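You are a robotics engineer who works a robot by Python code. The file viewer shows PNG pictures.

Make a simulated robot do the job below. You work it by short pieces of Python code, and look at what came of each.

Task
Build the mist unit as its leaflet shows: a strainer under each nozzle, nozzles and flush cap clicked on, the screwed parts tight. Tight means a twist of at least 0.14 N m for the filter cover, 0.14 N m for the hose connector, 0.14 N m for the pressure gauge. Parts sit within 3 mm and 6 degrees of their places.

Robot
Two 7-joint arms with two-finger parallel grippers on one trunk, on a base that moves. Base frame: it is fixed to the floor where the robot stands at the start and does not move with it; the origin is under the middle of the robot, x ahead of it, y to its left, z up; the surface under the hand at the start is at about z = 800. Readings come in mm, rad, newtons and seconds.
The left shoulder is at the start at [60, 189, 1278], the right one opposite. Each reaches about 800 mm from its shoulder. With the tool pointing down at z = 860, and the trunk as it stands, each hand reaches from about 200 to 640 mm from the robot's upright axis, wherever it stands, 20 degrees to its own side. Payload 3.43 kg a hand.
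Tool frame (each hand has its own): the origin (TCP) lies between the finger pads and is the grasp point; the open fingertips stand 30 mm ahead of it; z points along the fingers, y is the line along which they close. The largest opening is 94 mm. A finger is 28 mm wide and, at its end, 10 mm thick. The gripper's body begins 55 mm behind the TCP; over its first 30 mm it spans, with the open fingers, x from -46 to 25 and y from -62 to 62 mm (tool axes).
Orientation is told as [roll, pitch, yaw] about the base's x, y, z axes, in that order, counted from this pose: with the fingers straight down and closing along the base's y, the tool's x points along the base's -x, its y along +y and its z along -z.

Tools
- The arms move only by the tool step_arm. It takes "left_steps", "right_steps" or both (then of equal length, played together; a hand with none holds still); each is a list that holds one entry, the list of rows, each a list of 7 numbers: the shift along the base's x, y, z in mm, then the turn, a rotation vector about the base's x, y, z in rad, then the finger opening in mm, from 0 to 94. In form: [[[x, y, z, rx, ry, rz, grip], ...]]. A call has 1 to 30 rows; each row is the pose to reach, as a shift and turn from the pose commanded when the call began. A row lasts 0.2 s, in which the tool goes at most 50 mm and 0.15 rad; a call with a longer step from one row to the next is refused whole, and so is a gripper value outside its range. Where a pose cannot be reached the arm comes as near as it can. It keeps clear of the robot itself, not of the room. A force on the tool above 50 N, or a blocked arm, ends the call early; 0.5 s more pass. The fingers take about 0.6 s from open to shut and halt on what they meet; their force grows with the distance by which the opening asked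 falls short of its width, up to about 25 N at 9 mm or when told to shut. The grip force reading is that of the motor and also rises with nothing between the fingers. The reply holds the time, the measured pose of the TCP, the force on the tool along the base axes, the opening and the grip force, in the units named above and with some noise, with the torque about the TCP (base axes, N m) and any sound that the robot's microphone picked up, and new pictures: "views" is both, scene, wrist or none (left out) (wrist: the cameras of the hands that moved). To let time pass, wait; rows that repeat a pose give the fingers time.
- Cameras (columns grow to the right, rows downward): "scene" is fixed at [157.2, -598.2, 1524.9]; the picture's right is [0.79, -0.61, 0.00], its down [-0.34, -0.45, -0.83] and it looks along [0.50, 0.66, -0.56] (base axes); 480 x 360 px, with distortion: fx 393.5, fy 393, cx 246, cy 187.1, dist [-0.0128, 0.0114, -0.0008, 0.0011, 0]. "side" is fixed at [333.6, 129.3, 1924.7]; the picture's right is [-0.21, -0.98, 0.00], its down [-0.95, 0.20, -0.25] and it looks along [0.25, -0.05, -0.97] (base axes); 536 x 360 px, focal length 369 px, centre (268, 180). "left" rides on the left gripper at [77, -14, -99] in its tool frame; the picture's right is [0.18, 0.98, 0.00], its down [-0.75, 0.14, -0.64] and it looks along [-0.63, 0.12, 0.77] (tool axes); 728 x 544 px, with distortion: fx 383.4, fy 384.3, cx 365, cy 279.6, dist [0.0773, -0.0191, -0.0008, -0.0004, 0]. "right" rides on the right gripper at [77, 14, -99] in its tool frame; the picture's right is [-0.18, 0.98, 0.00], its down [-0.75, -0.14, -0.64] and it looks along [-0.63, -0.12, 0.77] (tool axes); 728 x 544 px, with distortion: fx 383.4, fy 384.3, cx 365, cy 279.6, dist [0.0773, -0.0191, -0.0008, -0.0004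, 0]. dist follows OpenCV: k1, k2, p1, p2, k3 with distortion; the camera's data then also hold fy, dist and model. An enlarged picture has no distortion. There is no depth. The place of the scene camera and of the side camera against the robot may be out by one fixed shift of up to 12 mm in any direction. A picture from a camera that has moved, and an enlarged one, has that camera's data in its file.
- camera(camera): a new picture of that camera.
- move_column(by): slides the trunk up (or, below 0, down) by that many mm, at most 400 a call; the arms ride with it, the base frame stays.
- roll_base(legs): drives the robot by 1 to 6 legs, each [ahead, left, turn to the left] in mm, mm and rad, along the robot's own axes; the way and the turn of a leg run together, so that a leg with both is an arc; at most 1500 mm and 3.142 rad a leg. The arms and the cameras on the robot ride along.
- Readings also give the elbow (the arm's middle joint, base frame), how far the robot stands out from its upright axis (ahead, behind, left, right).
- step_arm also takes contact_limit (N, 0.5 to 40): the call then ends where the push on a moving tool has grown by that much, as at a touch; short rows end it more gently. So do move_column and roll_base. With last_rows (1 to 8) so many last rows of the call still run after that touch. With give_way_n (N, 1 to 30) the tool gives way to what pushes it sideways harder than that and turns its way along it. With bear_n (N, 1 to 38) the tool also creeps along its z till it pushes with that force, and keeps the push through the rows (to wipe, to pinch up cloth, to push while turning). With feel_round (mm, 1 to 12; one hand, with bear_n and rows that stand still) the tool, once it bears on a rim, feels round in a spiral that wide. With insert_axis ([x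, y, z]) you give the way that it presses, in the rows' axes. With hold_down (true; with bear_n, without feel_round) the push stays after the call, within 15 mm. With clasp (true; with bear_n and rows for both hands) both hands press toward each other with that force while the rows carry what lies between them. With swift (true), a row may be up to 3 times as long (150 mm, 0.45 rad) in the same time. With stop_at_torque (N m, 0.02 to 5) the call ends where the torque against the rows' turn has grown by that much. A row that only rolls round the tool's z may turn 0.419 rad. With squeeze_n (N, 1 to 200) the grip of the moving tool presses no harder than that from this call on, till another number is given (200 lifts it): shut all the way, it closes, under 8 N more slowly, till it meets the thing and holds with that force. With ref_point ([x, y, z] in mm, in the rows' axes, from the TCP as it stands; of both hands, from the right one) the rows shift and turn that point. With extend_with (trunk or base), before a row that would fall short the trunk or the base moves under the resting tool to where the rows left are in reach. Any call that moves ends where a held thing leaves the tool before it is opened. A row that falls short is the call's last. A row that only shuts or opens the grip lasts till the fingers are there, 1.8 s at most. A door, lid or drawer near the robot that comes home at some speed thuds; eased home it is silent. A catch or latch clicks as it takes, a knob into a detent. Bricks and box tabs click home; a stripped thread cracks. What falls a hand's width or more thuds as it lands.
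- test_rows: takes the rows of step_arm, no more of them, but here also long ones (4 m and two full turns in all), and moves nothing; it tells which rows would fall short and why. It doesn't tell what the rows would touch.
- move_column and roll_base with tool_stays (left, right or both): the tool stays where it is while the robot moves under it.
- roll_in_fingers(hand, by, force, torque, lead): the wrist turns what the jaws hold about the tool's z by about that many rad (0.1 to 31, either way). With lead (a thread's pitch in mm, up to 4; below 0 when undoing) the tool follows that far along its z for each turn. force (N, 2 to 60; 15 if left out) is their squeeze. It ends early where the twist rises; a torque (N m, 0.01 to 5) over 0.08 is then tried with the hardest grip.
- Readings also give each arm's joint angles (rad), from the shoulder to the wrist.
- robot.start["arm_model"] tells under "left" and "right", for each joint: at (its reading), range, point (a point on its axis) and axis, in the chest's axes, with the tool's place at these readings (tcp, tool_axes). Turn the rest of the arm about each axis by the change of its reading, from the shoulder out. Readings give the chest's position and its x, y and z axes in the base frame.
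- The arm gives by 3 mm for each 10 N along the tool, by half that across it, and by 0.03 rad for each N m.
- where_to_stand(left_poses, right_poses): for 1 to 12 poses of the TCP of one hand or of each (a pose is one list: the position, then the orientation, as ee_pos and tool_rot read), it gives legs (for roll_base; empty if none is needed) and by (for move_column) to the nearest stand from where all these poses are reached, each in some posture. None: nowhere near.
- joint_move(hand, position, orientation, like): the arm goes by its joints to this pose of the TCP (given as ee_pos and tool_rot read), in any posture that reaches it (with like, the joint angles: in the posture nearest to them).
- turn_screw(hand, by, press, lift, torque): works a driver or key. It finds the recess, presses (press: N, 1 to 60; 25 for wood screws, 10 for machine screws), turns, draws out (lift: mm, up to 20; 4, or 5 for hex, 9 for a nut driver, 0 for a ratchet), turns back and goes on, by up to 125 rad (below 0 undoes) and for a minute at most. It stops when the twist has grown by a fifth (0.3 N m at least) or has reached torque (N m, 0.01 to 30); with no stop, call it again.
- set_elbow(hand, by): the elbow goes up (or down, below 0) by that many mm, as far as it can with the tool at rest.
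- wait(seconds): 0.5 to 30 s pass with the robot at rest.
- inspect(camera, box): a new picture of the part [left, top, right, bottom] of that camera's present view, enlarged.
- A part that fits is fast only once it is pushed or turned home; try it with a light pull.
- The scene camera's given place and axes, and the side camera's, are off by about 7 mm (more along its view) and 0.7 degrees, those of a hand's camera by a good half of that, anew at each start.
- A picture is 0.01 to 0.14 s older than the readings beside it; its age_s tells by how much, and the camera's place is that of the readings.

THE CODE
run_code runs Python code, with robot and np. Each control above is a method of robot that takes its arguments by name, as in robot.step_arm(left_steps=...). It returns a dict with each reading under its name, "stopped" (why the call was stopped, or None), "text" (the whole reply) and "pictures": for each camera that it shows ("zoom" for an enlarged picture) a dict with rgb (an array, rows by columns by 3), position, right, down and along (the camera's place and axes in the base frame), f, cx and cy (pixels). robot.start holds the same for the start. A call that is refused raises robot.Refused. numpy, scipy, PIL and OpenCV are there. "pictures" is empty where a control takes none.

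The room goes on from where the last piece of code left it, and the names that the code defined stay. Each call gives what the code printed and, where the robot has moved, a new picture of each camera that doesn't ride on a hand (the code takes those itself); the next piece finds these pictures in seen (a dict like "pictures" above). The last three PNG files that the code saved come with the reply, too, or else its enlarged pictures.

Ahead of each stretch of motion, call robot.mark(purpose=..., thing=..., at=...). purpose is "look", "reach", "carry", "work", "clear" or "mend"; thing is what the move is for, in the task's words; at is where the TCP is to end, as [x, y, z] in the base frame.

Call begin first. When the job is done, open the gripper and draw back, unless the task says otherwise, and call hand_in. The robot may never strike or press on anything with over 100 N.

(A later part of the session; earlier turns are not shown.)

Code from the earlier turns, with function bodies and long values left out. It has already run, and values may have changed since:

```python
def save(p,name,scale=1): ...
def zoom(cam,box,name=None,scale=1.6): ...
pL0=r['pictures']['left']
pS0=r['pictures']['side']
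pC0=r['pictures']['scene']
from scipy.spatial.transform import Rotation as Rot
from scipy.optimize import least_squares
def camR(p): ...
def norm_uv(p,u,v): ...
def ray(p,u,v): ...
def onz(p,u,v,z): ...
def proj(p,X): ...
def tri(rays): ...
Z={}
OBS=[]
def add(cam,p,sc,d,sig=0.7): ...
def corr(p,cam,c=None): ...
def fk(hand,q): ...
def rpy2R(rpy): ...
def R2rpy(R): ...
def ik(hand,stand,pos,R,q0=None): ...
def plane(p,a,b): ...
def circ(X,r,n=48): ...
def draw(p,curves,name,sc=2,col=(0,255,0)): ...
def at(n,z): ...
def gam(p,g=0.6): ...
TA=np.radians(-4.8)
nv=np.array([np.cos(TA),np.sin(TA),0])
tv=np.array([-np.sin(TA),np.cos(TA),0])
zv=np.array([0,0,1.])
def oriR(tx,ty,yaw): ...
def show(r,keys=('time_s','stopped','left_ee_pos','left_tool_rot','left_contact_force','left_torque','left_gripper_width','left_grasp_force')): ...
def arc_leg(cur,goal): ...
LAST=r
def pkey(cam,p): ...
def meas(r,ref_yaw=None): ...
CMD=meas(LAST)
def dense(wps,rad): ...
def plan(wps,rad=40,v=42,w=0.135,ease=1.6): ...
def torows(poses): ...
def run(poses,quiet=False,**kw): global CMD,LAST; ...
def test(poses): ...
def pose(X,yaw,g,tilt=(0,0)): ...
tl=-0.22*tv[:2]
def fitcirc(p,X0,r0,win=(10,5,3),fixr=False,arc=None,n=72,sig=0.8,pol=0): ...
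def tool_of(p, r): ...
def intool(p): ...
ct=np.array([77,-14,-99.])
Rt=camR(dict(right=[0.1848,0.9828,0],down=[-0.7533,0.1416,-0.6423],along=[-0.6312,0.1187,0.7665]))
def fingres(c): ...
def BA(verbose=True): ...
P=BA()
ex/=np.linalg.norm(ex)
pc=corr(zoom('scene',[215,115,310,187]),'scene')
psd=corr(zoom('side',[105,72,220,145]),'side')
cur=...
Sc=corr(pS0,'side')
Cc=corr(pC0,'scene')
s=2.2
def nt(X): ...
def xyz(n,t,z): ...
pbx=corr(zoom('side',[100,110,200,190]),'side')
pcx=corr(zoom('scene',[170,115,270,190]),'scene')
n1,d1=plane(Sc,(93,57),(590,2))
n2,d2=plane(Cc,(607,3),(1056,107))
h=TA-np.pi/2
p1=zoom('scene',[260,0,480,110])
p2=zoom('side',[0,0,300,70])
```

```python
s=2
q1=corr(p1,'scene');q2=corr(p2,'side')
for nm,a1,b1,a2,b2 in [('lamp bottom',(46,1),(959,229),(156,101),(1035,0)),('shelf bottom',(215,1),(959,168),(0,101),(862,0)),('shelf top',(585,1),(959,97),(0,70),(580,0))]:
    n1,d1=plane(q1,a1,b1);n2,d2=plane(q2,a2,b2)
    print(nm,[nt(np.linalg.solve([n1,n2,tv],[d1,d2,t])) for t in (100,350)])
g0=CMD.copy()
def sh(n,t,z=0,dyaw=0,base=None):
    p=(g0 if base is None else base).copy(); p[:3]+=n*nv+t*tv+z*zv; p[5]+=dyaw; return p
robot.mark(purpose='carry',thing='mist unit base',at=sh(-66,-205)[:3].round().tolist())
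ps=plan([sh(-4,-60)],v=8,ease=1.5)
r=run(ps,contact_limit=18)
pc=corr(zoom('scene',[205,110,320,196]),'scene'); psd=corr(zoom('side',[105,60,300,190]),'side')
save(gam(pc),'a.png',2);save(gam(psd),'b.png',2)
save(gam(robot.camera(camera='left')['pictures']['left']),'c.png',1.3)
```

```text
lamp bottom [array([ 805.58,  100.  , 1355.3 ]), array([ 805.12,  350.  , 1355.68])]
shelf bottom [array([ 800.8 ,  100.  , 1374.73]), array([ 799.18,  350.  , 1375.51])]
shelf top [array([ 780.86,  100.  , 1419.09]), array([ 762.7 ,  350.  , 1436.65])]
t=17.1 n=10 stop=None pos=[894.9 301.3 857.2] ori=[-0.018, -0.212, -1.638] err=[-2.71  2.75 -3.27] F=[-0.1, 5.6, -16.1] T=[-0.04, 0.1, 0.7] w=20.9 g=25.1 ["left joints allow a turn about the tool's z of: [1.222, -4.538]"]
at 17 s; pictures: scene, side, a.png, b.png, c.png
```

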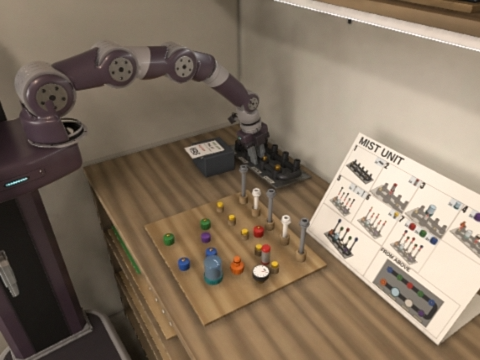

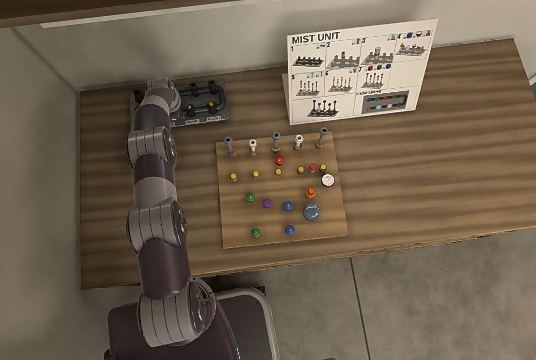

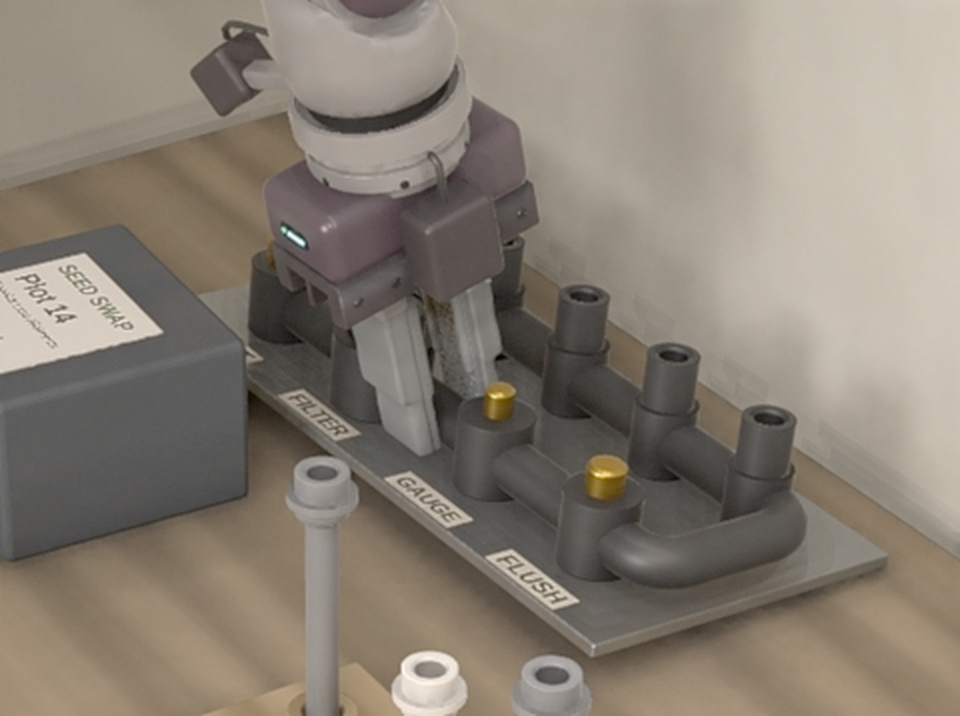

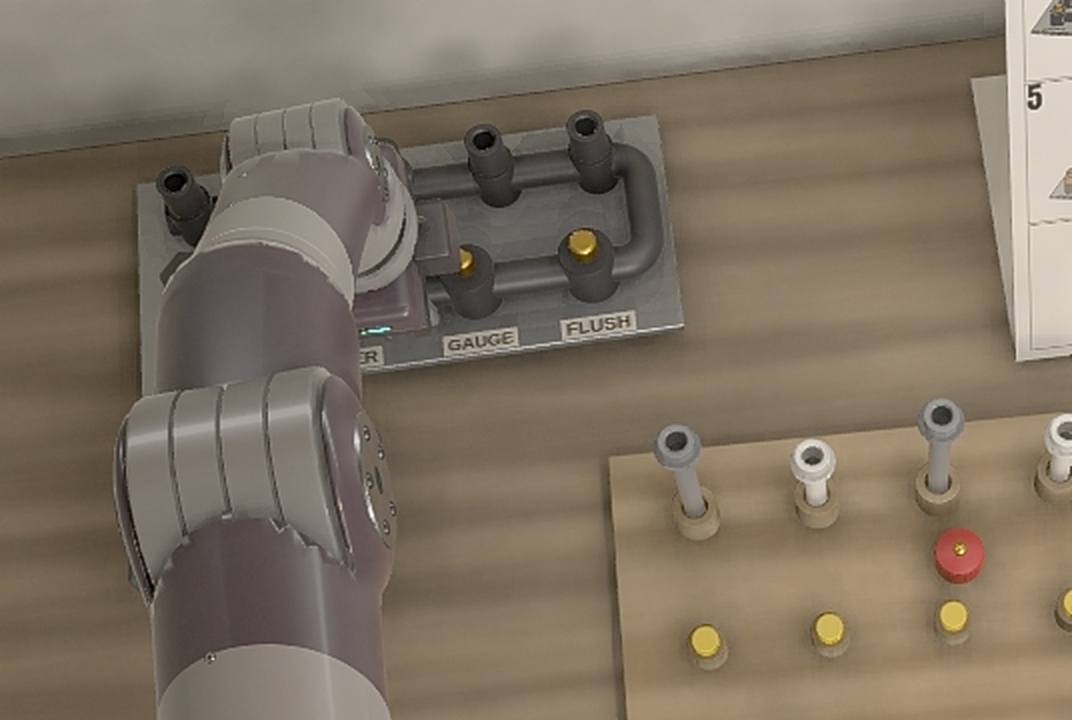

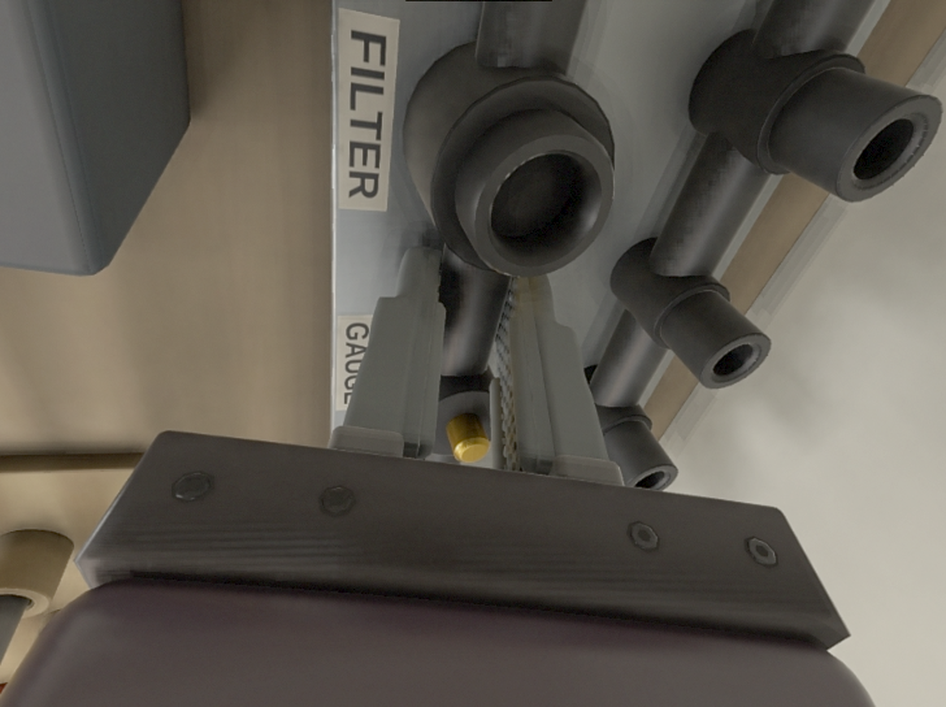

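```python
MN=['pI','pF','pG','pU','k1','k2','k3','k4','k5','mFR','mBR']
M0={k:P[k].copy() for k in MN}; M0['pipe']=np.array([911.4,357.6,819.0]); c0=M0['pipe'].copy()
def fitman(obs):
    def f(x):
        R=Rot.from_rotvec(x[3:]).as_matrix()
        return np.concatenate([(proj(p,R@(M0[k]-c0)+c0+x[:3])[0]-(np.array(uv)+.5)/sc+.5) for p,sc,d in obs for k,uv in d.items()])
    so_=least_squares(f,np.zeros(6),x_scale=[1,1,1,.01,.01,.01]); print('res',np.abs(so_.fun).max().round(2)); return so_.x
x=fitman([(pc,2,dict(pG=(500,391),pU=(607,467),k3=(584,295),k4=(674,354),k5=(769,417),mFR=(594,648),mBR=(887,558))),(psd,2,dict(pU=(582,241),k4=(483,138),k5=(585,126),k1=(175,181),mFR=(683,324),mBR=(657,116)))])
print('shift nt',nt(x[:3]),'rot deg nt',np.degrees(nt(x[3:])))
Rm=rpy2R(LAST['left_tool_rot']); print('pipe in tool',Rm.T@(c0+x[:3]-np.array(LAST['left_ee_pos'])))
ph=corr(robot.camera(camera='left')['pictures']['left'],'left')
x2=fitman([(ph,1.3,dict(pF=(541,204),pG=(471,448),k2=(888,149),k3=(736,360),k4=(653,479)))])
print('shift nt',nt(x2[:3]),'rot',np.degrees(nt(x2[3:])),'pipe in tool',Rm.T@(c0+x2[:3]-np.array(LAST['left_ee_pos'])))
pz=corr(zoom('scene',[238,140,274,174]),'scene'); save(gam(pz,0.5),'a.png',2)
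```

```text
res 0.81
shift nt [ -3.13 -58.43   8.01] rot deg nt [-0.12  5.15  0.82]
pipe in tool [-0.97  2.01 31.32]
res 2.06
shift nt [ -4.91 -58.11   8.58] rot [0.3  4.02 1.23] pipe in tool [-0.62  0.39 30.39]
at 17 s; pictures: a.png
```

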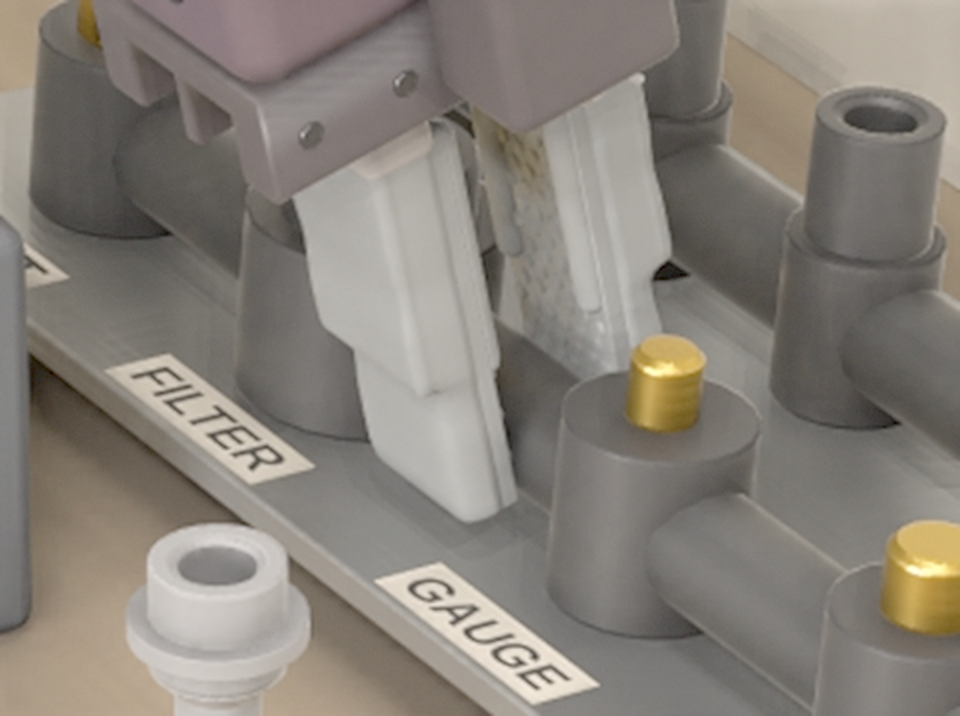

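```python
robot.mark(purpose='mend',thing='mist unit base',at=[894,301,844])
y2=-1.645
ps=[pose([896,299.5,856],y2,0,tl),pose([894.5,300.3,851.5],y2,0,tl),pose([893.3,300.8,849],y2,0,tl),pose([893.3,300.8,849],y2,28,tl),pose([893.8,300.8,846.3],y2,28,tl),pose([894.3,300.8,843.8],y2,28,tl),pose([894.3,300.8,843.8],y2,0,tl)]
r=run(ps)
g1=CMD.copy()
if 18<r['left_gripper_width']<23:
    goal=sh(-10,-153,0,-0.02,base=g1)
    robot.mark(purpose='carry',thing='mist unit base',at=goal[:3].round().tolist())
    r=run(plan([goal],v=13,ease=2))
pc=corr(zoom('scene',[215,120,345,217]),'scene'); psd=corr(zoom('side',[125,60,300,177]),'side')
save(gam(pc),'a.png',2);save(gam(psd),'b.png',2)
ph=corr(robot.camera(camera='left')['pictures']['left'],'left');save(gam(ph),'c.png',1.3)
```

```text
t=19.2 n=7 stop=None pos=[893.4 301.4 842.2] ori=[-0.016, -0.218, -1.637] err=[-0.9  0.6 -1.6] F=[0.4, -0.6, 0.9] T=[-0.04, -0.01, 0.21] w=20.8 g=25.2 ["left joints allow a turn about the tool's z of: [1.222, -4.538]"]
t=22.5 n=14 stop=None pos=[869.9 157.4 842.3] ori=[-0.014, -0.218, -1.632] err=[-1.63  8.23 -1.5 ] F=[0.3, 16.9, 5.6] T=[-0.16, -0.1, 0.78] w=21.2 g=25.4 ["left joints allow a turn about the tool's z of: [1.571, -4.189]"]
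at 22 s; pictures: scene, side, a.png, b.png, c.png
```

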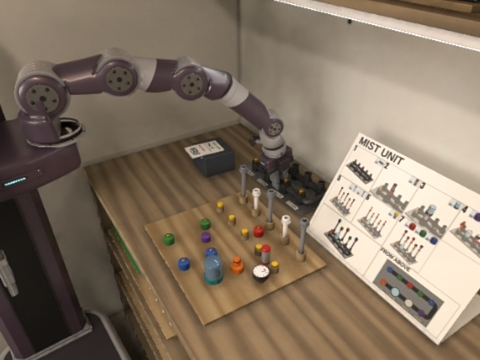

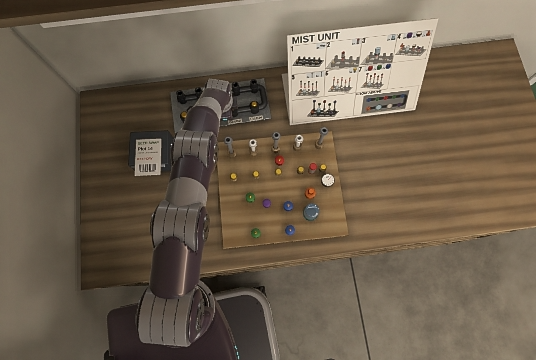

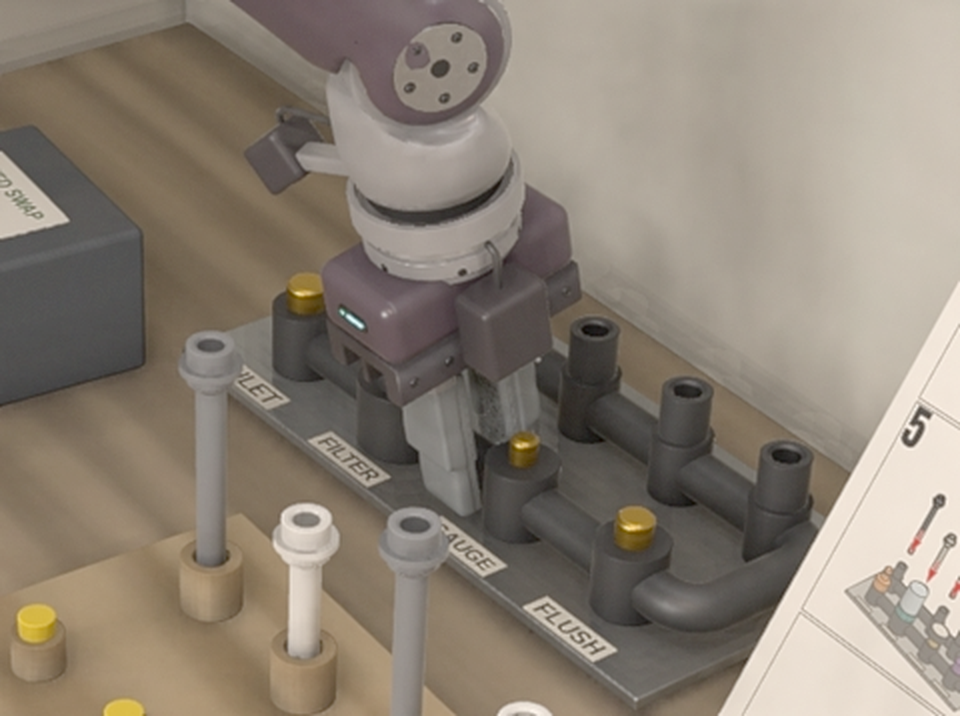

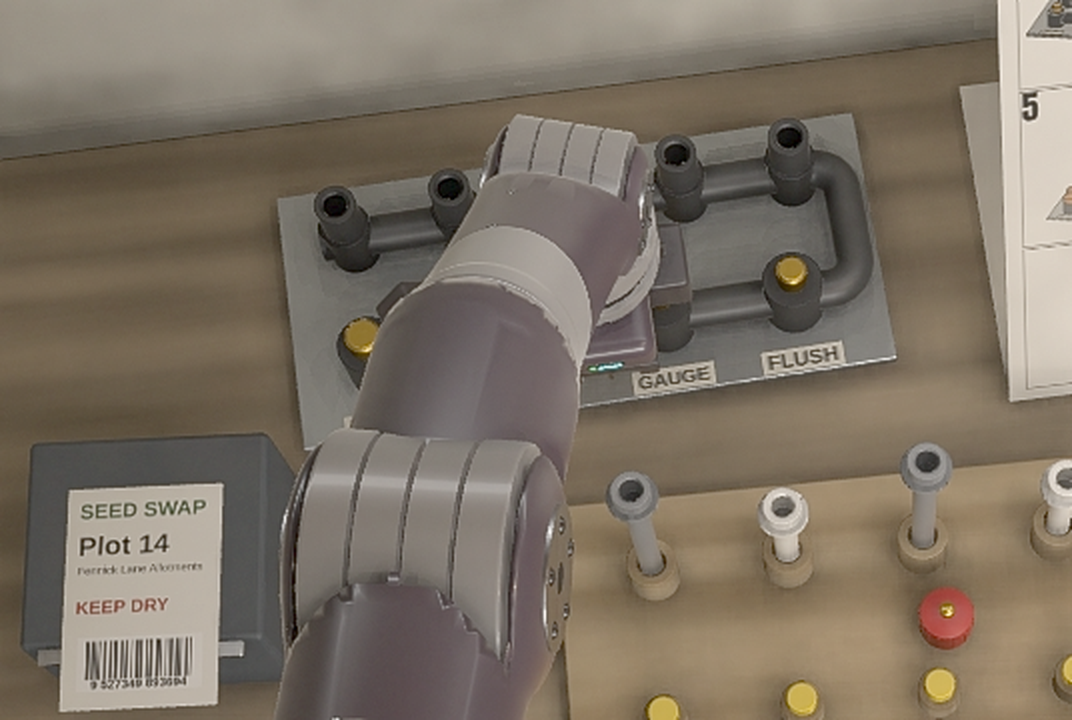

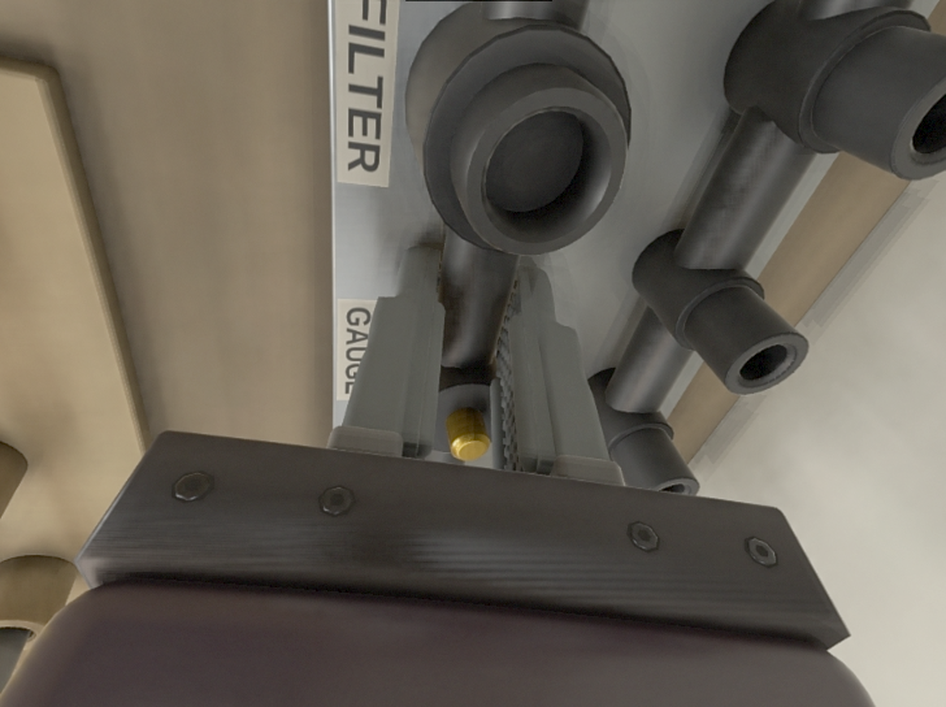

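```python
M0['mBL']=M0['mBR']+320*ex; M0['mFL']=M0['mFR']+320*ex
x=fitman([(pc,2,dict(pI=(305,286),pG=(524,441),pU=(635,518),k3=(596,327),k4=(688,388),k5=(786,454),mFR=(636,698))),(psd,2,dict(pI=(360,335),pU=(791,270),k4=(675,153),k5=(789,136),k1=(334,205),k2=(450,187),mFR=(897,357),mBR=(852,113),mBL=(277,198),mFL=(305,448)))])
print('shift nt',nt(x[:3]),'rot deg nt',np.degrees(nt(x[3:])))
def manpts(x):
    R=Rot.from_rotvec(x[3:]).as_matrix(); return {k:R@(v-c0)+c0+x[:3] for k,v in M0.items()}
Mx=manpts(x)
for k in ('mFL','mFR','mBL','mBR','pipe'): print(k,nt(Mx[k]))
Rm=rpy2R(LAST['left_tool_rot']); print('pipe in tool',Rm.T@(Mx['pipe']-np.array(LAST['left_ee_pos'])), nt(np.array(LAST['left_ee_pos'])),nt(CMD[:3]))
```

```text
res 1.46
shift nt [ -16.84 -194.77   -1.45] rot deg nt [-0.11 -0.09  1.58]
mFL [818.12 400.18 798.68]
mFR [828.01  80.34 799.32]
mBL [967.01 404.51 798.9 ]
mBR [976.91  84.66 799.54]
pipe [861.44 237.84 817.55]
pipe in tool [ 8.05  2.4  25.87] [853.68 229.64 842.3 ] [855.99 221.58 843.8 ]
at 22 s; pictures: none, as the robot has not moved
```

```python
def onpipe(n,t,pit,yaw,g=0):
    tl_=-pit*tv[:2]; R=oriR(*tl_,yaw); return pose(xyz(n,t,820.0)-24*R[:,2],yaw,g,tl_)
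wp=[onpipe(853,212.5,0.17,-1.68),onpipe(803.5,216,0.0,-1.695)]
ps=plan(wp,rad=8,v=9,w=0.04,ease=1.5); print(len(ps)); test(ps)
robot.mark(purpose='carry',thing='mist unit base',at=wp[-1][:3].round().tolist())
r=run(ps)
pc=corr(zoom('scene',[215,120,345,217]),'scene'); psd=corr(zoom('side',[125,60,300,177]),'side')
save(gam(pc),'a.png',2);save(gam(psd),'b.png',2)
ph=corr(robot.camera(camera='left')['pictures']['left'],'left');save(gam(ph),'c.png',1.3)
```

```text
8
every row is in reach
t=24.5 n=8 stop=None pos=[825.2 147.4 845. ] ori=[-0.005, -0.022, -1.693] err=[ 6.44 -0.61  1.  ] F=[15.4, -3.5, 0.0] T=[-0.12, -0.38, -0.12] w=20.8 g=24.9 ["left joints allow a turn about the tool's z of: [1.571, -4.363]"]
at 24 s; pictures: scene, side, a.png, b.png, c.png
```

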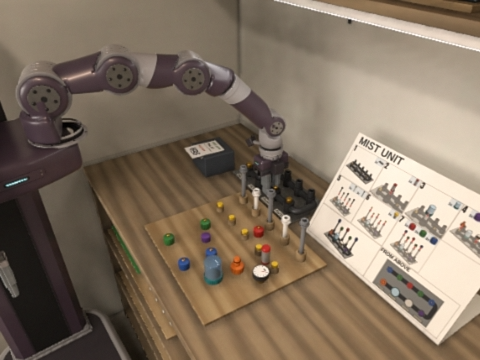

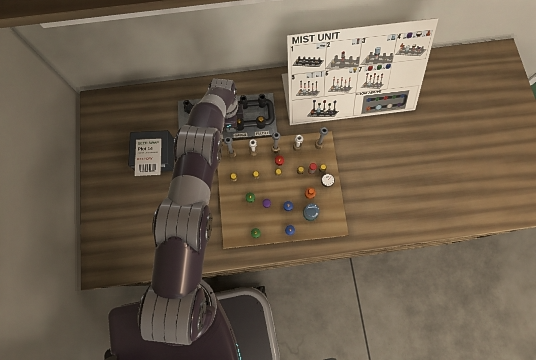

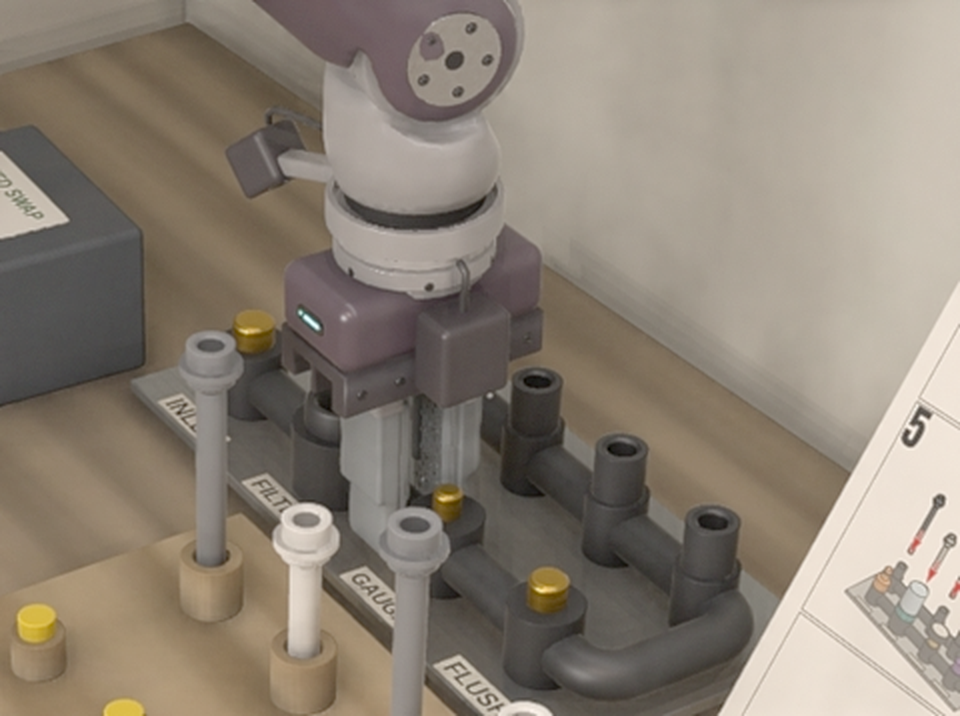

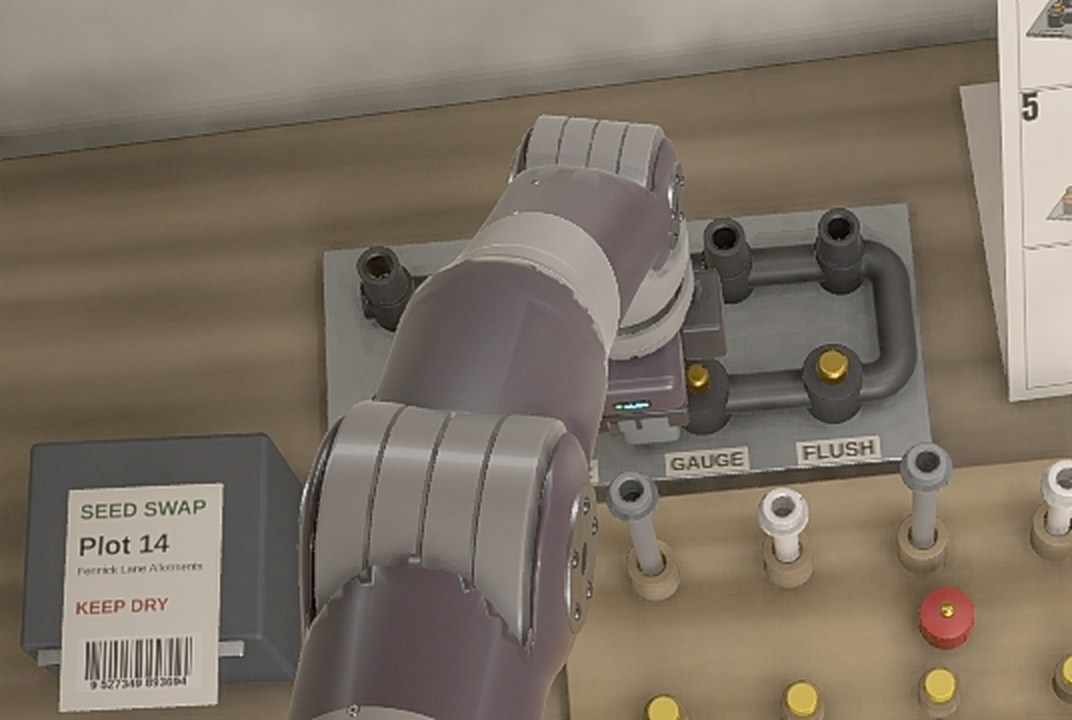

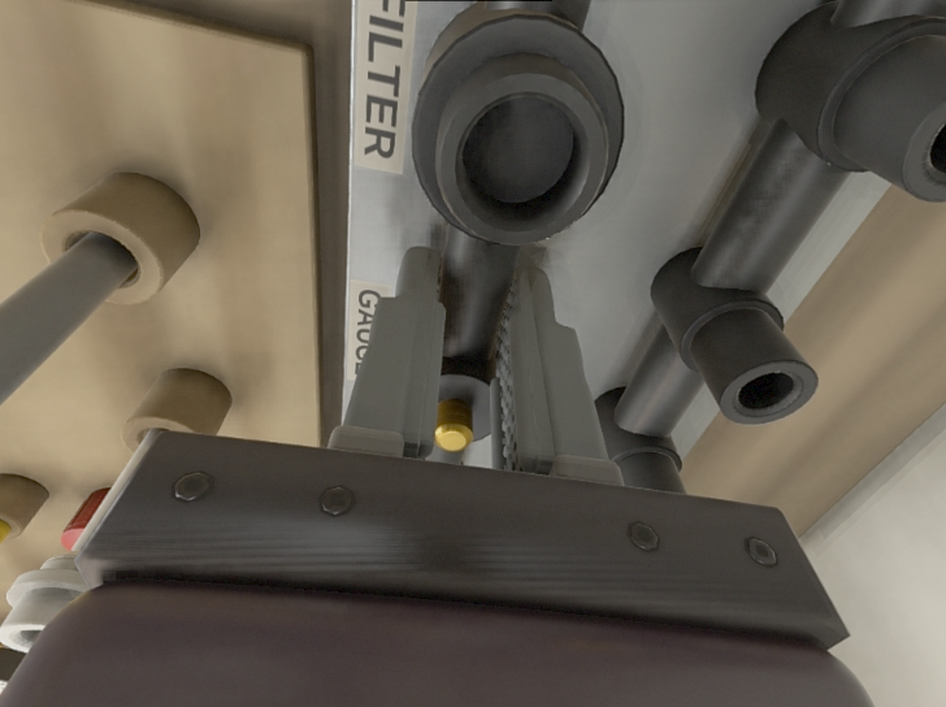

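```python
def resync(r):
    global CMD,LAST
    g=CMD[6]; LAST=r; CMD=meas(r,CMD[5]); CMD[6]=g
robot.mark(purpose='clear',thing='mist unit base',at=[825,150,915])
p0=CMD.copy(); p1=sh(5.5,1,0,base=p0); p2=sh(6,4,3,base=p0); p2[6]=36
r=run([p1,p2,p2+[0,0,3,0,0,0,0]])
r=robot.move_column(by=70); resync(r); show(r)
cur=r['robot x, y, heading']; goal=list(xyz(109,286,0)[:2])+[TA-np.pi/2]
# where the hand must be before the drive so that it ends over the filter
dth=goal[2]-cur[2]; Rz=Rot.from_euler('z',dth).as_matrix()
tgt=at('filter',968); pre=Rz.T@(tgt-np.array([goal[0],goal[1],0]))+np.array([cur[0],cur[1],0]); print('pre',pre,nt(pre))
up=CMD.copy(); up[2]=990; up[5]+=0.25
ps=plan([up,pose(pre,TA-dth,36)],rad=35); print(len(ps))
robot.mark(purpose='reach',thing='filter element',at=at('filter',865).round().tolist())
print('min z near risers',[ (nt(p[:3]).round().tolist()) for p in ps])
r=run(ps)
leg=arc_leg(cur,goal); print(leg)
r=robot.roll_base(legs=[leg]); resync(r); print(r['text'])
```

```text
t=25.5 n=3 stop=None pos=[825.5 151.4 849.3] ori=[0.0, 0.0, -1.691] err=[ 0.43 -0.09 -0.7 ] F=[0.4, 0.9, -0.9] T=[0.01, -0.02, 0.0] w=35.9 g=0.0 ["left joints allow a turn about the tool's z of: [1.571, -4.363]"]
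time_s: 26.8 | stopped: None | ee_pos: [826.5, 152.2, 918.5] | tool_rot: [0.0, 0.0, -1.691] | contact_force: [-0.1, 0.0, -0.3] | torque: [-0.01, -0.02, 0.04] | gripper_width: 35.9 | grasp_force: 0.0
pre [633.26  66.51 968.  ] [625.47 119.27 968.  ]
15
min z near risers [[811.0, 221.0, 930.0], [810.0, 221.0, 962.0], [803.0, 217.0, 980.0], [790.0, 210.0, 986.0], [775.0, 201.0, 986.0], [759.0, 192.0, 984.0], [742.0, 183.0, 982.0], [726.0, 175.0, 980.0], [710.0, 166.0, 978.0], [694.0, 157.0, 976.0], [678.0, 148.0, 974.0], [662.0, 139.0, 972.0], [646.0, 130.0, 970.0], [631.0, 122.0, 969.0], [625.0, 119.0, 968.0]]
t=31.0 n=15 stop=None pos=[632.6  68.2 967.4] ori=[-0.001, 0.004, -0.018] err=[-0.66  1.69 -0.6 ] F=[0.4, 0.0, -0.5] T=[0.02, -0.02, -0.06] w=35.9 g=0.0 ["left joints allow a turn about the tool's z of: [3.491, -2.269]"]
[103.03716353850372, 21.42058641946399, -0.07157213089062431]
time_s: 32.8
left_ee_pos: [625.8, -71.8, 968.6]
left_tool_rot: [0.003, 0.002, -0.089]
left_contact_force: [-0.1, -0.1, -0.1]
left_torque: [0.01, 0.01, 0.0]
left_gripper_width: 35.9
left_grasp_force: 0.0
left_joint angles: [0.937, 0.813, 0.405, 1.552, 0.005, 0.374, 0.625]
left_elbow: [528.6, 18.3, 1414.3]
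right_ee_pos: [53.9, -67.1, 1063.6]
right_tool_rot: [-0.004, 0.003, -1.657]
right_contact_force: [-0.2, 0.4, 1.4]
right_torque: [0.01, 0.0, -0.02]
right_gripper_width: 94.1
right_grasp_force: 0.0
right_joint angles: [-0.445, 0.37, 0.44, 2.005, 0.0, 0.326, 0.445]
right_elbow: [10.2, 48.4, 1513.4]
trunk travel left (down, up): [-855.0, 135.0]
robot x, y, heading: [134.2, 276.1, -1.662]
stands out: [399.0, 256.0, 573.0, 274.0]
chest position: [137.5, 271.4, 1282.5]
chest axes: [[-0.0848, -0.9964, -0.0015], [0.9964, -0.0848, -0.0015], [0.0014, -0.0016, 1.0]]
at 33 s; pictures: scene, side
```

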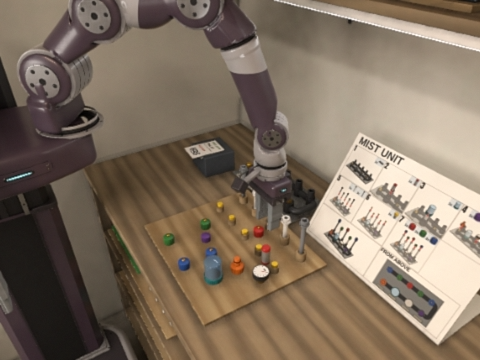

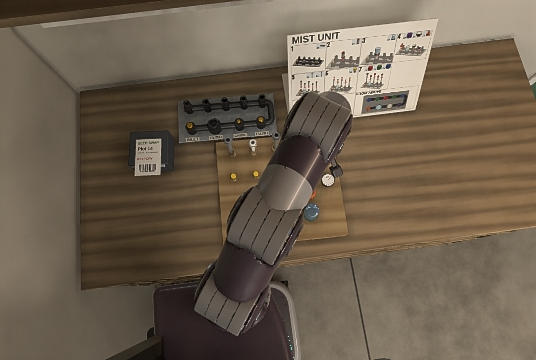

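```python
Z['SM2']=zoom('side',[174,86,280,157]); psd=corr(Z['SM2'],'side'); save(gam(psd),'b.png',2)
Z['L4']=zoom('left',[130,20,620,380]); q=corr(Z['L4'],'left')
RAD=dict(filter=10,gauge=17,hose=6.5,purple=12,cover=19,s1=7,s2=7,s3=7,s4=7,s5=7,r1=8.5,r2=8.5,r3=8.5,r4=8.5,r5=8.5,red=3,green1=3,green2=3,blue1=3,blue2=3)
def visible(p,X,m=15):
    c=(np.array(X)-p['position'])@camR(p); uv=proj(p,X)[0]; h,w=p['rgb'].shape[:2]
    return c[2]>0 and m<uv[0]<w-m and m<uv[1]<h-m
draw(gam(q),[circ(P[k],RAD[k]) for k in RAD if visible(q,P[k])],'a.png',sc=1.5)
```

```text
at 33 s; pictures: b.png, a.png
```

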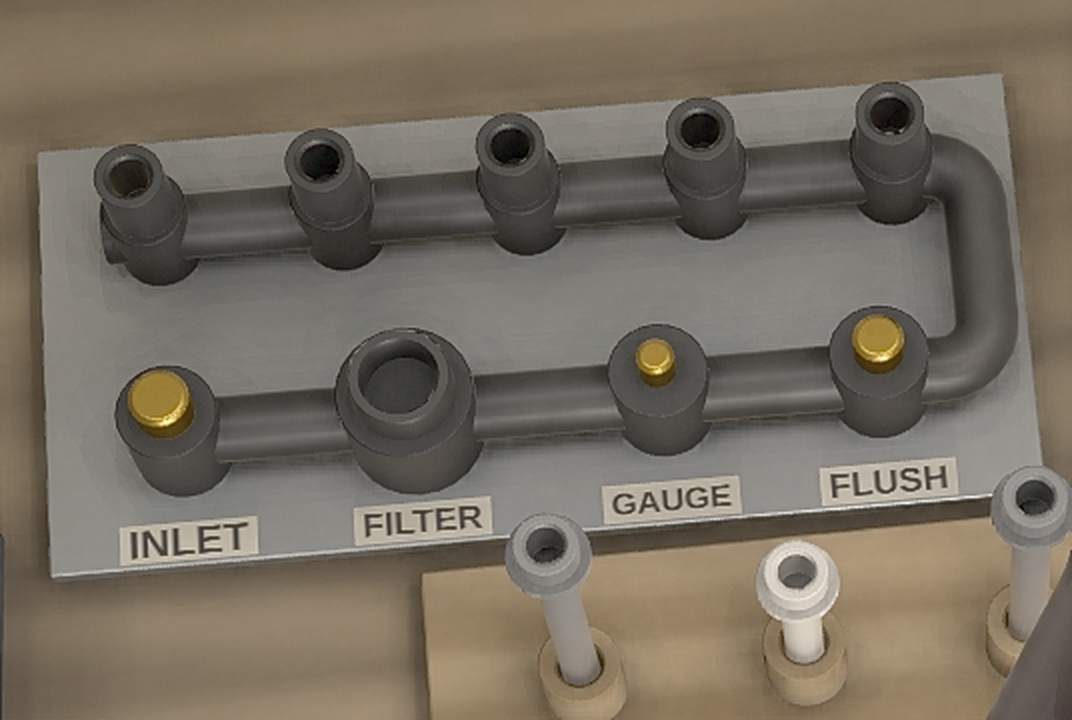

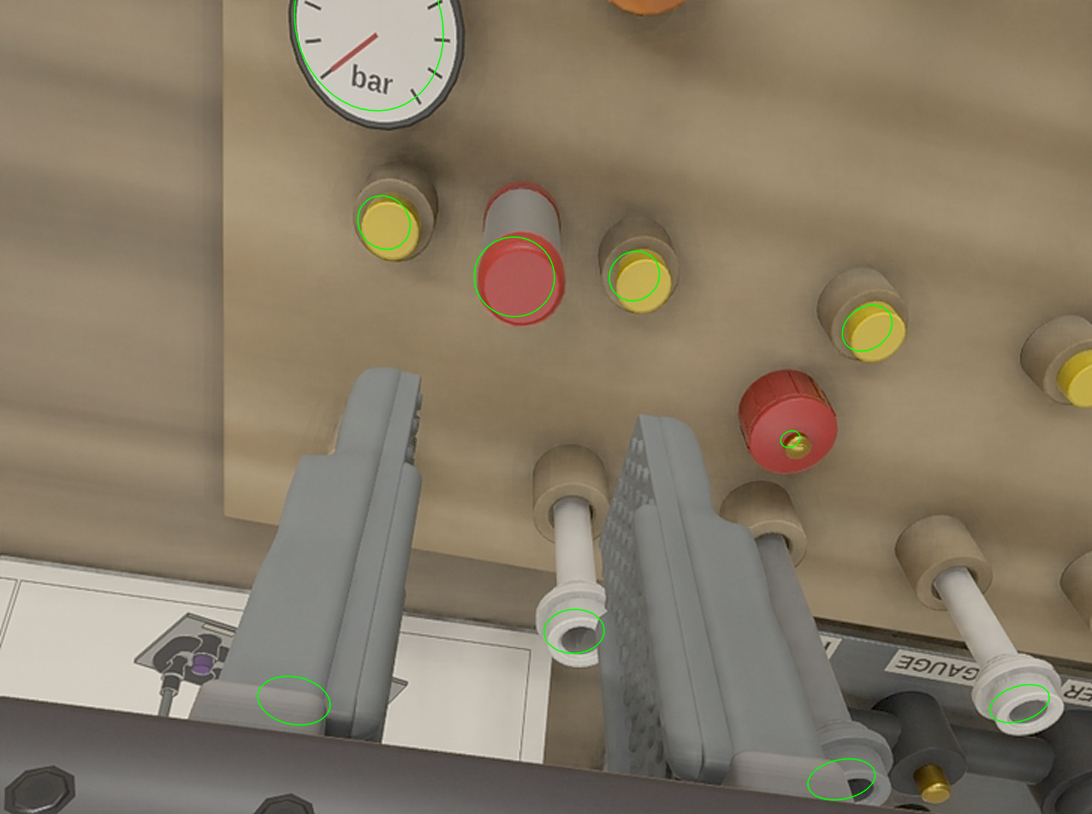

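```python
d={}
for nme,(u,v),r0 in [('s5',(390,233),7),('s4',(643,285),7),('s3',(877,336),7),('r2',(1028,709),9),('filter',(520,284),9.5)]:
    X,rr,sh_=fitcirc(q,onz(q,u/1.5,v/1.5,P[nme][2]),r0,win=(3,2)); print(nme,X,round(rr,2),sh_,proj(q,X)[0]*1.5); d[nme]=proj(q,X)[0]
add('left',Z['L4'],1,d,0.8)
add('left',Z['L4'],1.5,dict(gauge=(378,35),red=(797,447),r4=(579,641),bBR=(226,515),leaf=(551,615),G=(935,791)),1.0)
d={}
for nme,(u,v),r0,z in [('K1',(128,175),11.2,854.8),('K2',(319,159),11.2,854.8),('K3',(510,144),11.2,854.8),('K4',(700,129),11.2,854.8),('K5',(889,113),11.2,854.8),('F',(399,376),16,847),('I',(158,397),9.5,845),('G',(655,356),6,845.5),('U',(878,338),8,845)]:
    if nme[0] in 'KF': X,rr,sh_=fitcirc(psd,onz(psd,u/2,v/2,z),r0,win=(2,1.5)); uv=proj(psd,X)[0]; print(nme,rr,sh_,uv*2+.5)
    else: uv=(np.array([u,v])+.5)/2-.5
    d[nme]=uv
add('side',Z['SM2'],1,d)
add('side',Z['SM2'],2,dict(r1=(547,543),r2=(797,571),r3=(1035,496),bBL=(423,573)))
P=BA()
for k in ('bFL','bBR','filter','r1','r5','s4','pF','pG','k3','mFR','G'): print(k,P[k])
print(np.linalg.norm(P['r1']-P['r5'])/4,np.linalg.norm(P['k1']-P['k5'])/4)
psd=corr(Z['SM2'],'side')
for k,o in zip(['K1','K2','K3','K4','K5','I','F','G','U'],['k1','k2','k3','k4','k5','pI','pF','pG','pU']):
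    X=onz(psd,*d[k],P[o][2]); print(k,X,nt(X))
SMd=d
q=corr(Z['L4'],'left'); draw(gam(q),[circ(P[k],RAD[k]) for k in RAD if visible(q,P[k])],'a.png',sc=1.5)
```

```text
s5 [ 626.76 -107.62  825.58] 7.58 1.0 [389.33 230.22]
s4 [634.85 -36.53 825.56] 7.55 1.0 [642.88 285.35]
s3 [642.87  34.38 825.61] 7.55 1.0 [877.17 336.23]
r2 [732.23  95.9  886.84] 9.74 1.0 [1028.93  713.31]
filter [628.39 -72.23 852.58] 9.78 0.9305555555555556 [518.13 287.24]
K1 10.983458730473446 1.0 [127.87 175.66]
K2 11.004452340959219 1.0 [318.95 159.9 ]
K3 10.984129126555874 1.0 [509.66 144.09]
K4 10.94161599839311 1.0 [699.72 128.33]
K5 10.949714838487477 1.0 [889.44 112.77]
F 15.774090430509998 0.9305555555555556 [397.57 374.42]
rms 0.8581072645937121 max 11.211738077330097
side [-1.13 -0.14 -1.5 ] [ 0.28 -0.02  0.27] sd [3.39 3.35 2.39] [0.17 0.16 0.09]
scene [4.82 4.73 3.39] [-0.35  0.02  0.23] sd [2.27 2.43 2.23] [0.1  0.11 0.11]
left [ 0.79 -2.79 -4.49] [-0.05 -0.03 -0.32] sd [0.44 0.71 1.53] [0.15 0.12 0.1 ]
right [ 0.29  3.72 -6.85] [-0.1   0.2  -0.06] sd [1.66 2.04 1.89] [0.24 0.22 0.14]
pt sd [1.04 0.85 2.07]
D [[ 0.03 -0.06 -1.91  0.46  0.89  0.18]
 [-0.37  0.42 -0.03 -0.83 -1.07  0.15]
 [-0.31 -1.52  0.53  0.38 -0.5  -0.37]
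 [-0.15 -0.2  -0.03  0.08  0.01 -0.31]
 [ 0.02  0.12 -0.14 -0.12  0.2  -0.07]]
fing [-0.58  0.41  0.8  -0.13 -0.36 -0.79  0.04  1.11]
bFL [448.3  244.25 804.17]
bBR [ 741.44 -170.52  804.24]
filter [625.64 -72.34 855.25]
r1 [735.71 161.41 929.03]
r5 [ 704.28 -116.59  929.01]
s4 [632.03 -38.09 828.32]
pF [914.08 401.71 848.88]
pG [907.31 321.99 847.25]
k3 [982.14 355.89 856.56]
mFR [859.89 205.91 802.56]
G [824.04 119.11 844.16]
69.94414506030895 60.07907328589901
K1 [914.17 268.86 856.51] [888.47 344.41 856.51]
K2 [906.56 209.34 856.56] [885.86 284.46 856.56]
K3 [898.99 149.81 856.56] [883.31 224.51 856.56]
K4 [891.47  90.34 856.51] [880.78 164.62 856.51]
K5 [883.86  30.87 856.51] [878.17 104.72 856.51]
I [842.71 272.99 846.82] [816.91 342.55 846.82]
F [833.14 198.62 848.88] [813.6  267.64 848.88]
G [822.68 119.11 847.25] [809.83 187.53 847.25]
U [813.84  49.8  846.75] [806.82 117.72 846.75]
at 33 s; pictures: a.png
```

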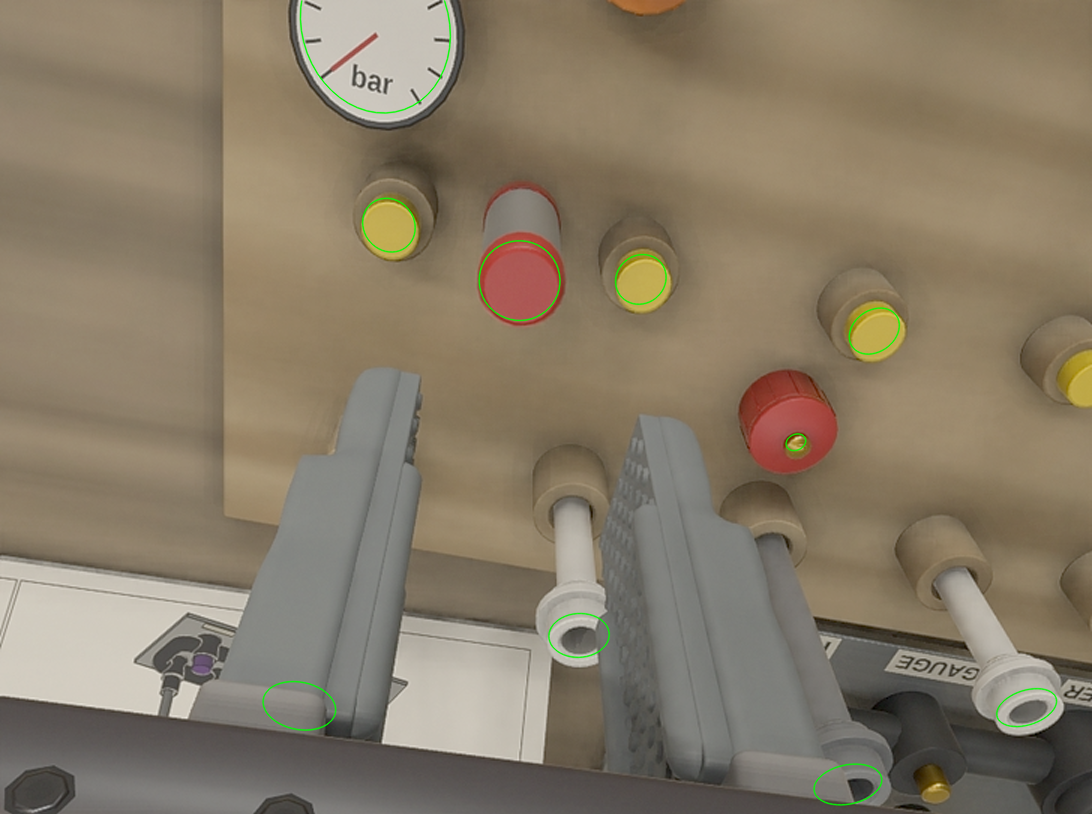

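```python
def resid(thr=1.5):
    groups={}
    for o in OBS:
        if o[2] in P: groups.setdefault(id(o[1]),[]).append(o)
    for g in groups.values():
        p=corr(g[0][1],g[0][0]); nm=[k for k,v in Z.items() if v is g[0][1]]
        E=np.array([o[3:5] for o in g])-proj(p,[P[o[2]] for o in g]); dep=np.array([(P[o[2]]-p['position'])@p['along'] for o in g])
        Em=E*dep[:,None]/p['f']; m=np.median(Em,0)
        print(nm,'median mm',m,{o[2]:np.round(e-m,1).tolist() for o,e in zip(g,Em) if np.linalg.norm(e-m)>thr})
resid(0.45)
print(Z['L4']['position'],np.array(LAST['left_ee_pos'])+rpy2R(LAST['left_tool_rot'])@ct, Rot.from_matrix(camR(Z['L4'])@(rpy2R(LAST['left_tool_rot'])@Rt).T).as_rotvec()*1000)
print({k:v for k,v in Z['L4'].items() if k!='rgb'})
```

```text
['S1'] median mm [-0.03 -0.04] {}
['S2'] median mm [-0.   -0.01] {}
['S3'] median mm [-0.08  0.16] {'bFL': [0.1, -0.6], 'cover': [1.4, 0.3]}
['L1'] median mm [ 0.98 -0.72] {'green1': [-0.6, 0.4], 's3': [-0.6, -0.6], 's1': [0.0, -0.5], 'bBL': [0.7, -0.6], 'leaf': [0.0, 2.0]}
['R1'] median mm [-0.14 -0.12] {'blue1': [-0.4, 0.4], 'hose': [-0.1, -0.5], 'bFR': [0.2, -0.4]}
['C2'] median mm [-0.02  0.06] {'s5': [-0.3, -0.6], 'red': [0.1, 0.5], 'gauge': [0.4, -0.5], 'cover': [0.3, -0.8], 'leaf': [2.7, -0.5]}
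['C3'] median mm [-0.06  0.07] {'purple': [0.3, -0.6], 'hose': [0.4, -0.6], 'cover': [0.1, 0.5]}
['C1'] median mm [-0.17 -0.34] {'bFR': [0.1, 0.7], 'bBR': [-0.1, -0.7]}
['SM'] median mm [-0.03  0.08] {}
['CM'] median mm [ 0.06 -0.03] {}
['L2'] median mm [-1.8   0.94] {'cover': [0.7, 0.3], 's5': [-0.3, -0.5], 'filter': [0.2, -0.5], 's4': [-1.8, 0.5], 'bFR': [1.8, -0.0], 'bBR': [-0.6, -0.7]}
['L3'] median mm [0.15 0.25] {}
['L4'] median mm [0.51 1.58] {'s3': [0.6, -0.0], 'r2': [0.5, 0.3], 'filter': [-0.7, -0.1], 'leaf': [-0.3, -7.0]}
['SM2'] median mm [ 0.07 -0.05] {}
[ 548.2  -78.9 1068.3] [ 548.03  -79.21 1067.71] [-2.61  0.88 -0.53]
{'position': array([ 548.2,  -78.9, 1068.3]), 'right': array([-0.1,  1. ,  0. ]), 'down': array([0.76, 0.07, 0.64]), 'along': array([ 0.64,  0.06, -0.77]), 'f': 586.6, 'cx': 349.5, 'cy': 387.0, 'age_s': 0.083}
at 33 s; pictures: none, as the robot has not moved
```

```python
OBS[:]=[o for o in OBS if o[2]!='leaf']
P=BA()
print(P['bFL'],P['filter'],P['k3'],P['pF'],P['mFR'])
SYNC=[None]
def R2ori(R,ref):
    return meas({'left_tool_rot':R2rpy(R),'left_ee_pos':[0,0,0],'left_gripper_width':0},ref)[3:6]
def sync(p,wc=0.3):
    """blend command, reading and picture pose into the best estimate of the tool pose"""
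    global CMD
    if SYNC[0] is LAST: return
    SYNC[0]=LAST
    m=meas(LAST,CMD[5]); Rp=camR(p)@Rt.T; pp=np.array(p['position'])-oriR(*m[3:6])@ct
    pm=np.concatenate([pp,R2ori(Rp,CMD[5])])
    DIFF.append(np.concatenate([oriR(*m[3:6]).T@(pp-m[:3]),pm[3:]-m[3:6]]))
    CMD[:6]=wc*CMD[:6]+(1-wc)*(m[:6]+pm)/2
DIFF=[]
def look(box=(230,110,500,312),wc=0.3):
    p=zoom('left',list(box)); sync(p,wc)
    R=oriR(*CMD[3:6]); q=dict(p); q['position']=CMD[:3]+R@ct; q['right'],q['down'],q['along']=(R@Rt).T
    out=corr(q,'left'); out['raw']=q; out['tool']=CMD.copy(); return out
def boxat(X,half=45):
    """box of the left camera's view round world points"""
    R=oriR(*CMD[3:6]); q=dict(pL0); q['position']=CMD[:3]+R@ct; q['right'],q['down'],q['along']=(R@Rt).T
    uv=proj(corr(q,'left'),X); lo=uv.min(0)-half; hi=uv.max(0)+half
    c=(lo+hi)/2; w=max(hi[0]-lo[0],(hi[1]-lo[1])*728/544,122); h=w*544/728
    c=np.clip(c,[w/2,h/2],[728-w/2,544-h/2])
    return [int(c[0]-w/2),int(c[1]-h/2),int(c[0]+w/2),int(c[1]+h/2)]
q=look(boxat(P['filter'],40),wc=0)
X,rr,sh_=fitcirc(q,P['filter'],9.5,win=(14,6,3)); print(X,rr,sh_,CMD)
zb=P['bFL'][2]
draw(gam(q),[circ(X,rr),circ([X[0],X[1],zb+1],11),circ([X[0],X[1],X[2]-1.5],11)],'a.png',sc=1.2)
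```

```text
rms 0.5731435940509509 max 3.2267988616418033
side [ 0.22 -0.77 -1.16] [ 0.25 -0.08  0.28] sd [3.44 3.37 2.39] [0.17 0.17 0.09]
scene [4.52 4.79 3.58] [-0.35  0.04  0.22] sd [2.27 2.43 2.24] [0.1  0.11 0.11]
left [ 0.86 -2.73 -4.4 ] [-0.02 -0.06 -0.32] sd [0.45 0.71 1.54] [0.15 0.12 0.1 ]
right [ 0.28  3.7  -6.7 ] [-0.1   0.2  -0.05] sd [1.66 2.03 1.88] [0.24 0.22 0.14]
pt sd [1.05 0.85 2.07]
D [[ 0.04 -0.06 -1.94  0.45  0.98  0.17]
 [-0.32  0.39 -0.06 -1.24 -1.15  0.03]
 [-0.31 -1.54  0.6   0.67 -0.51 -0.23]
 [-0.15 -0.17 -0.03  0.06  0.01 -0.31]
 [ 0.02  0.12 -0.14 -0.12  0.2  -0.06]]
fing [-0.58  0.42  0.8  -0.09 -0.34 -0.78  0.02  1.09]
[448.35 244.2  804.11] [625.57 -72.35 855.25] [982.17 355.81 856.49] [914.14 401.63 848.81] [859.87 205.85 802.51]
[626.44 -72.29 855.25] 10.106725182872406 0.6944444444444444 [625.88 -71.64 968.89   0.     0.    -0.09  36.  ]
at 33 s; pictures: a.png
```

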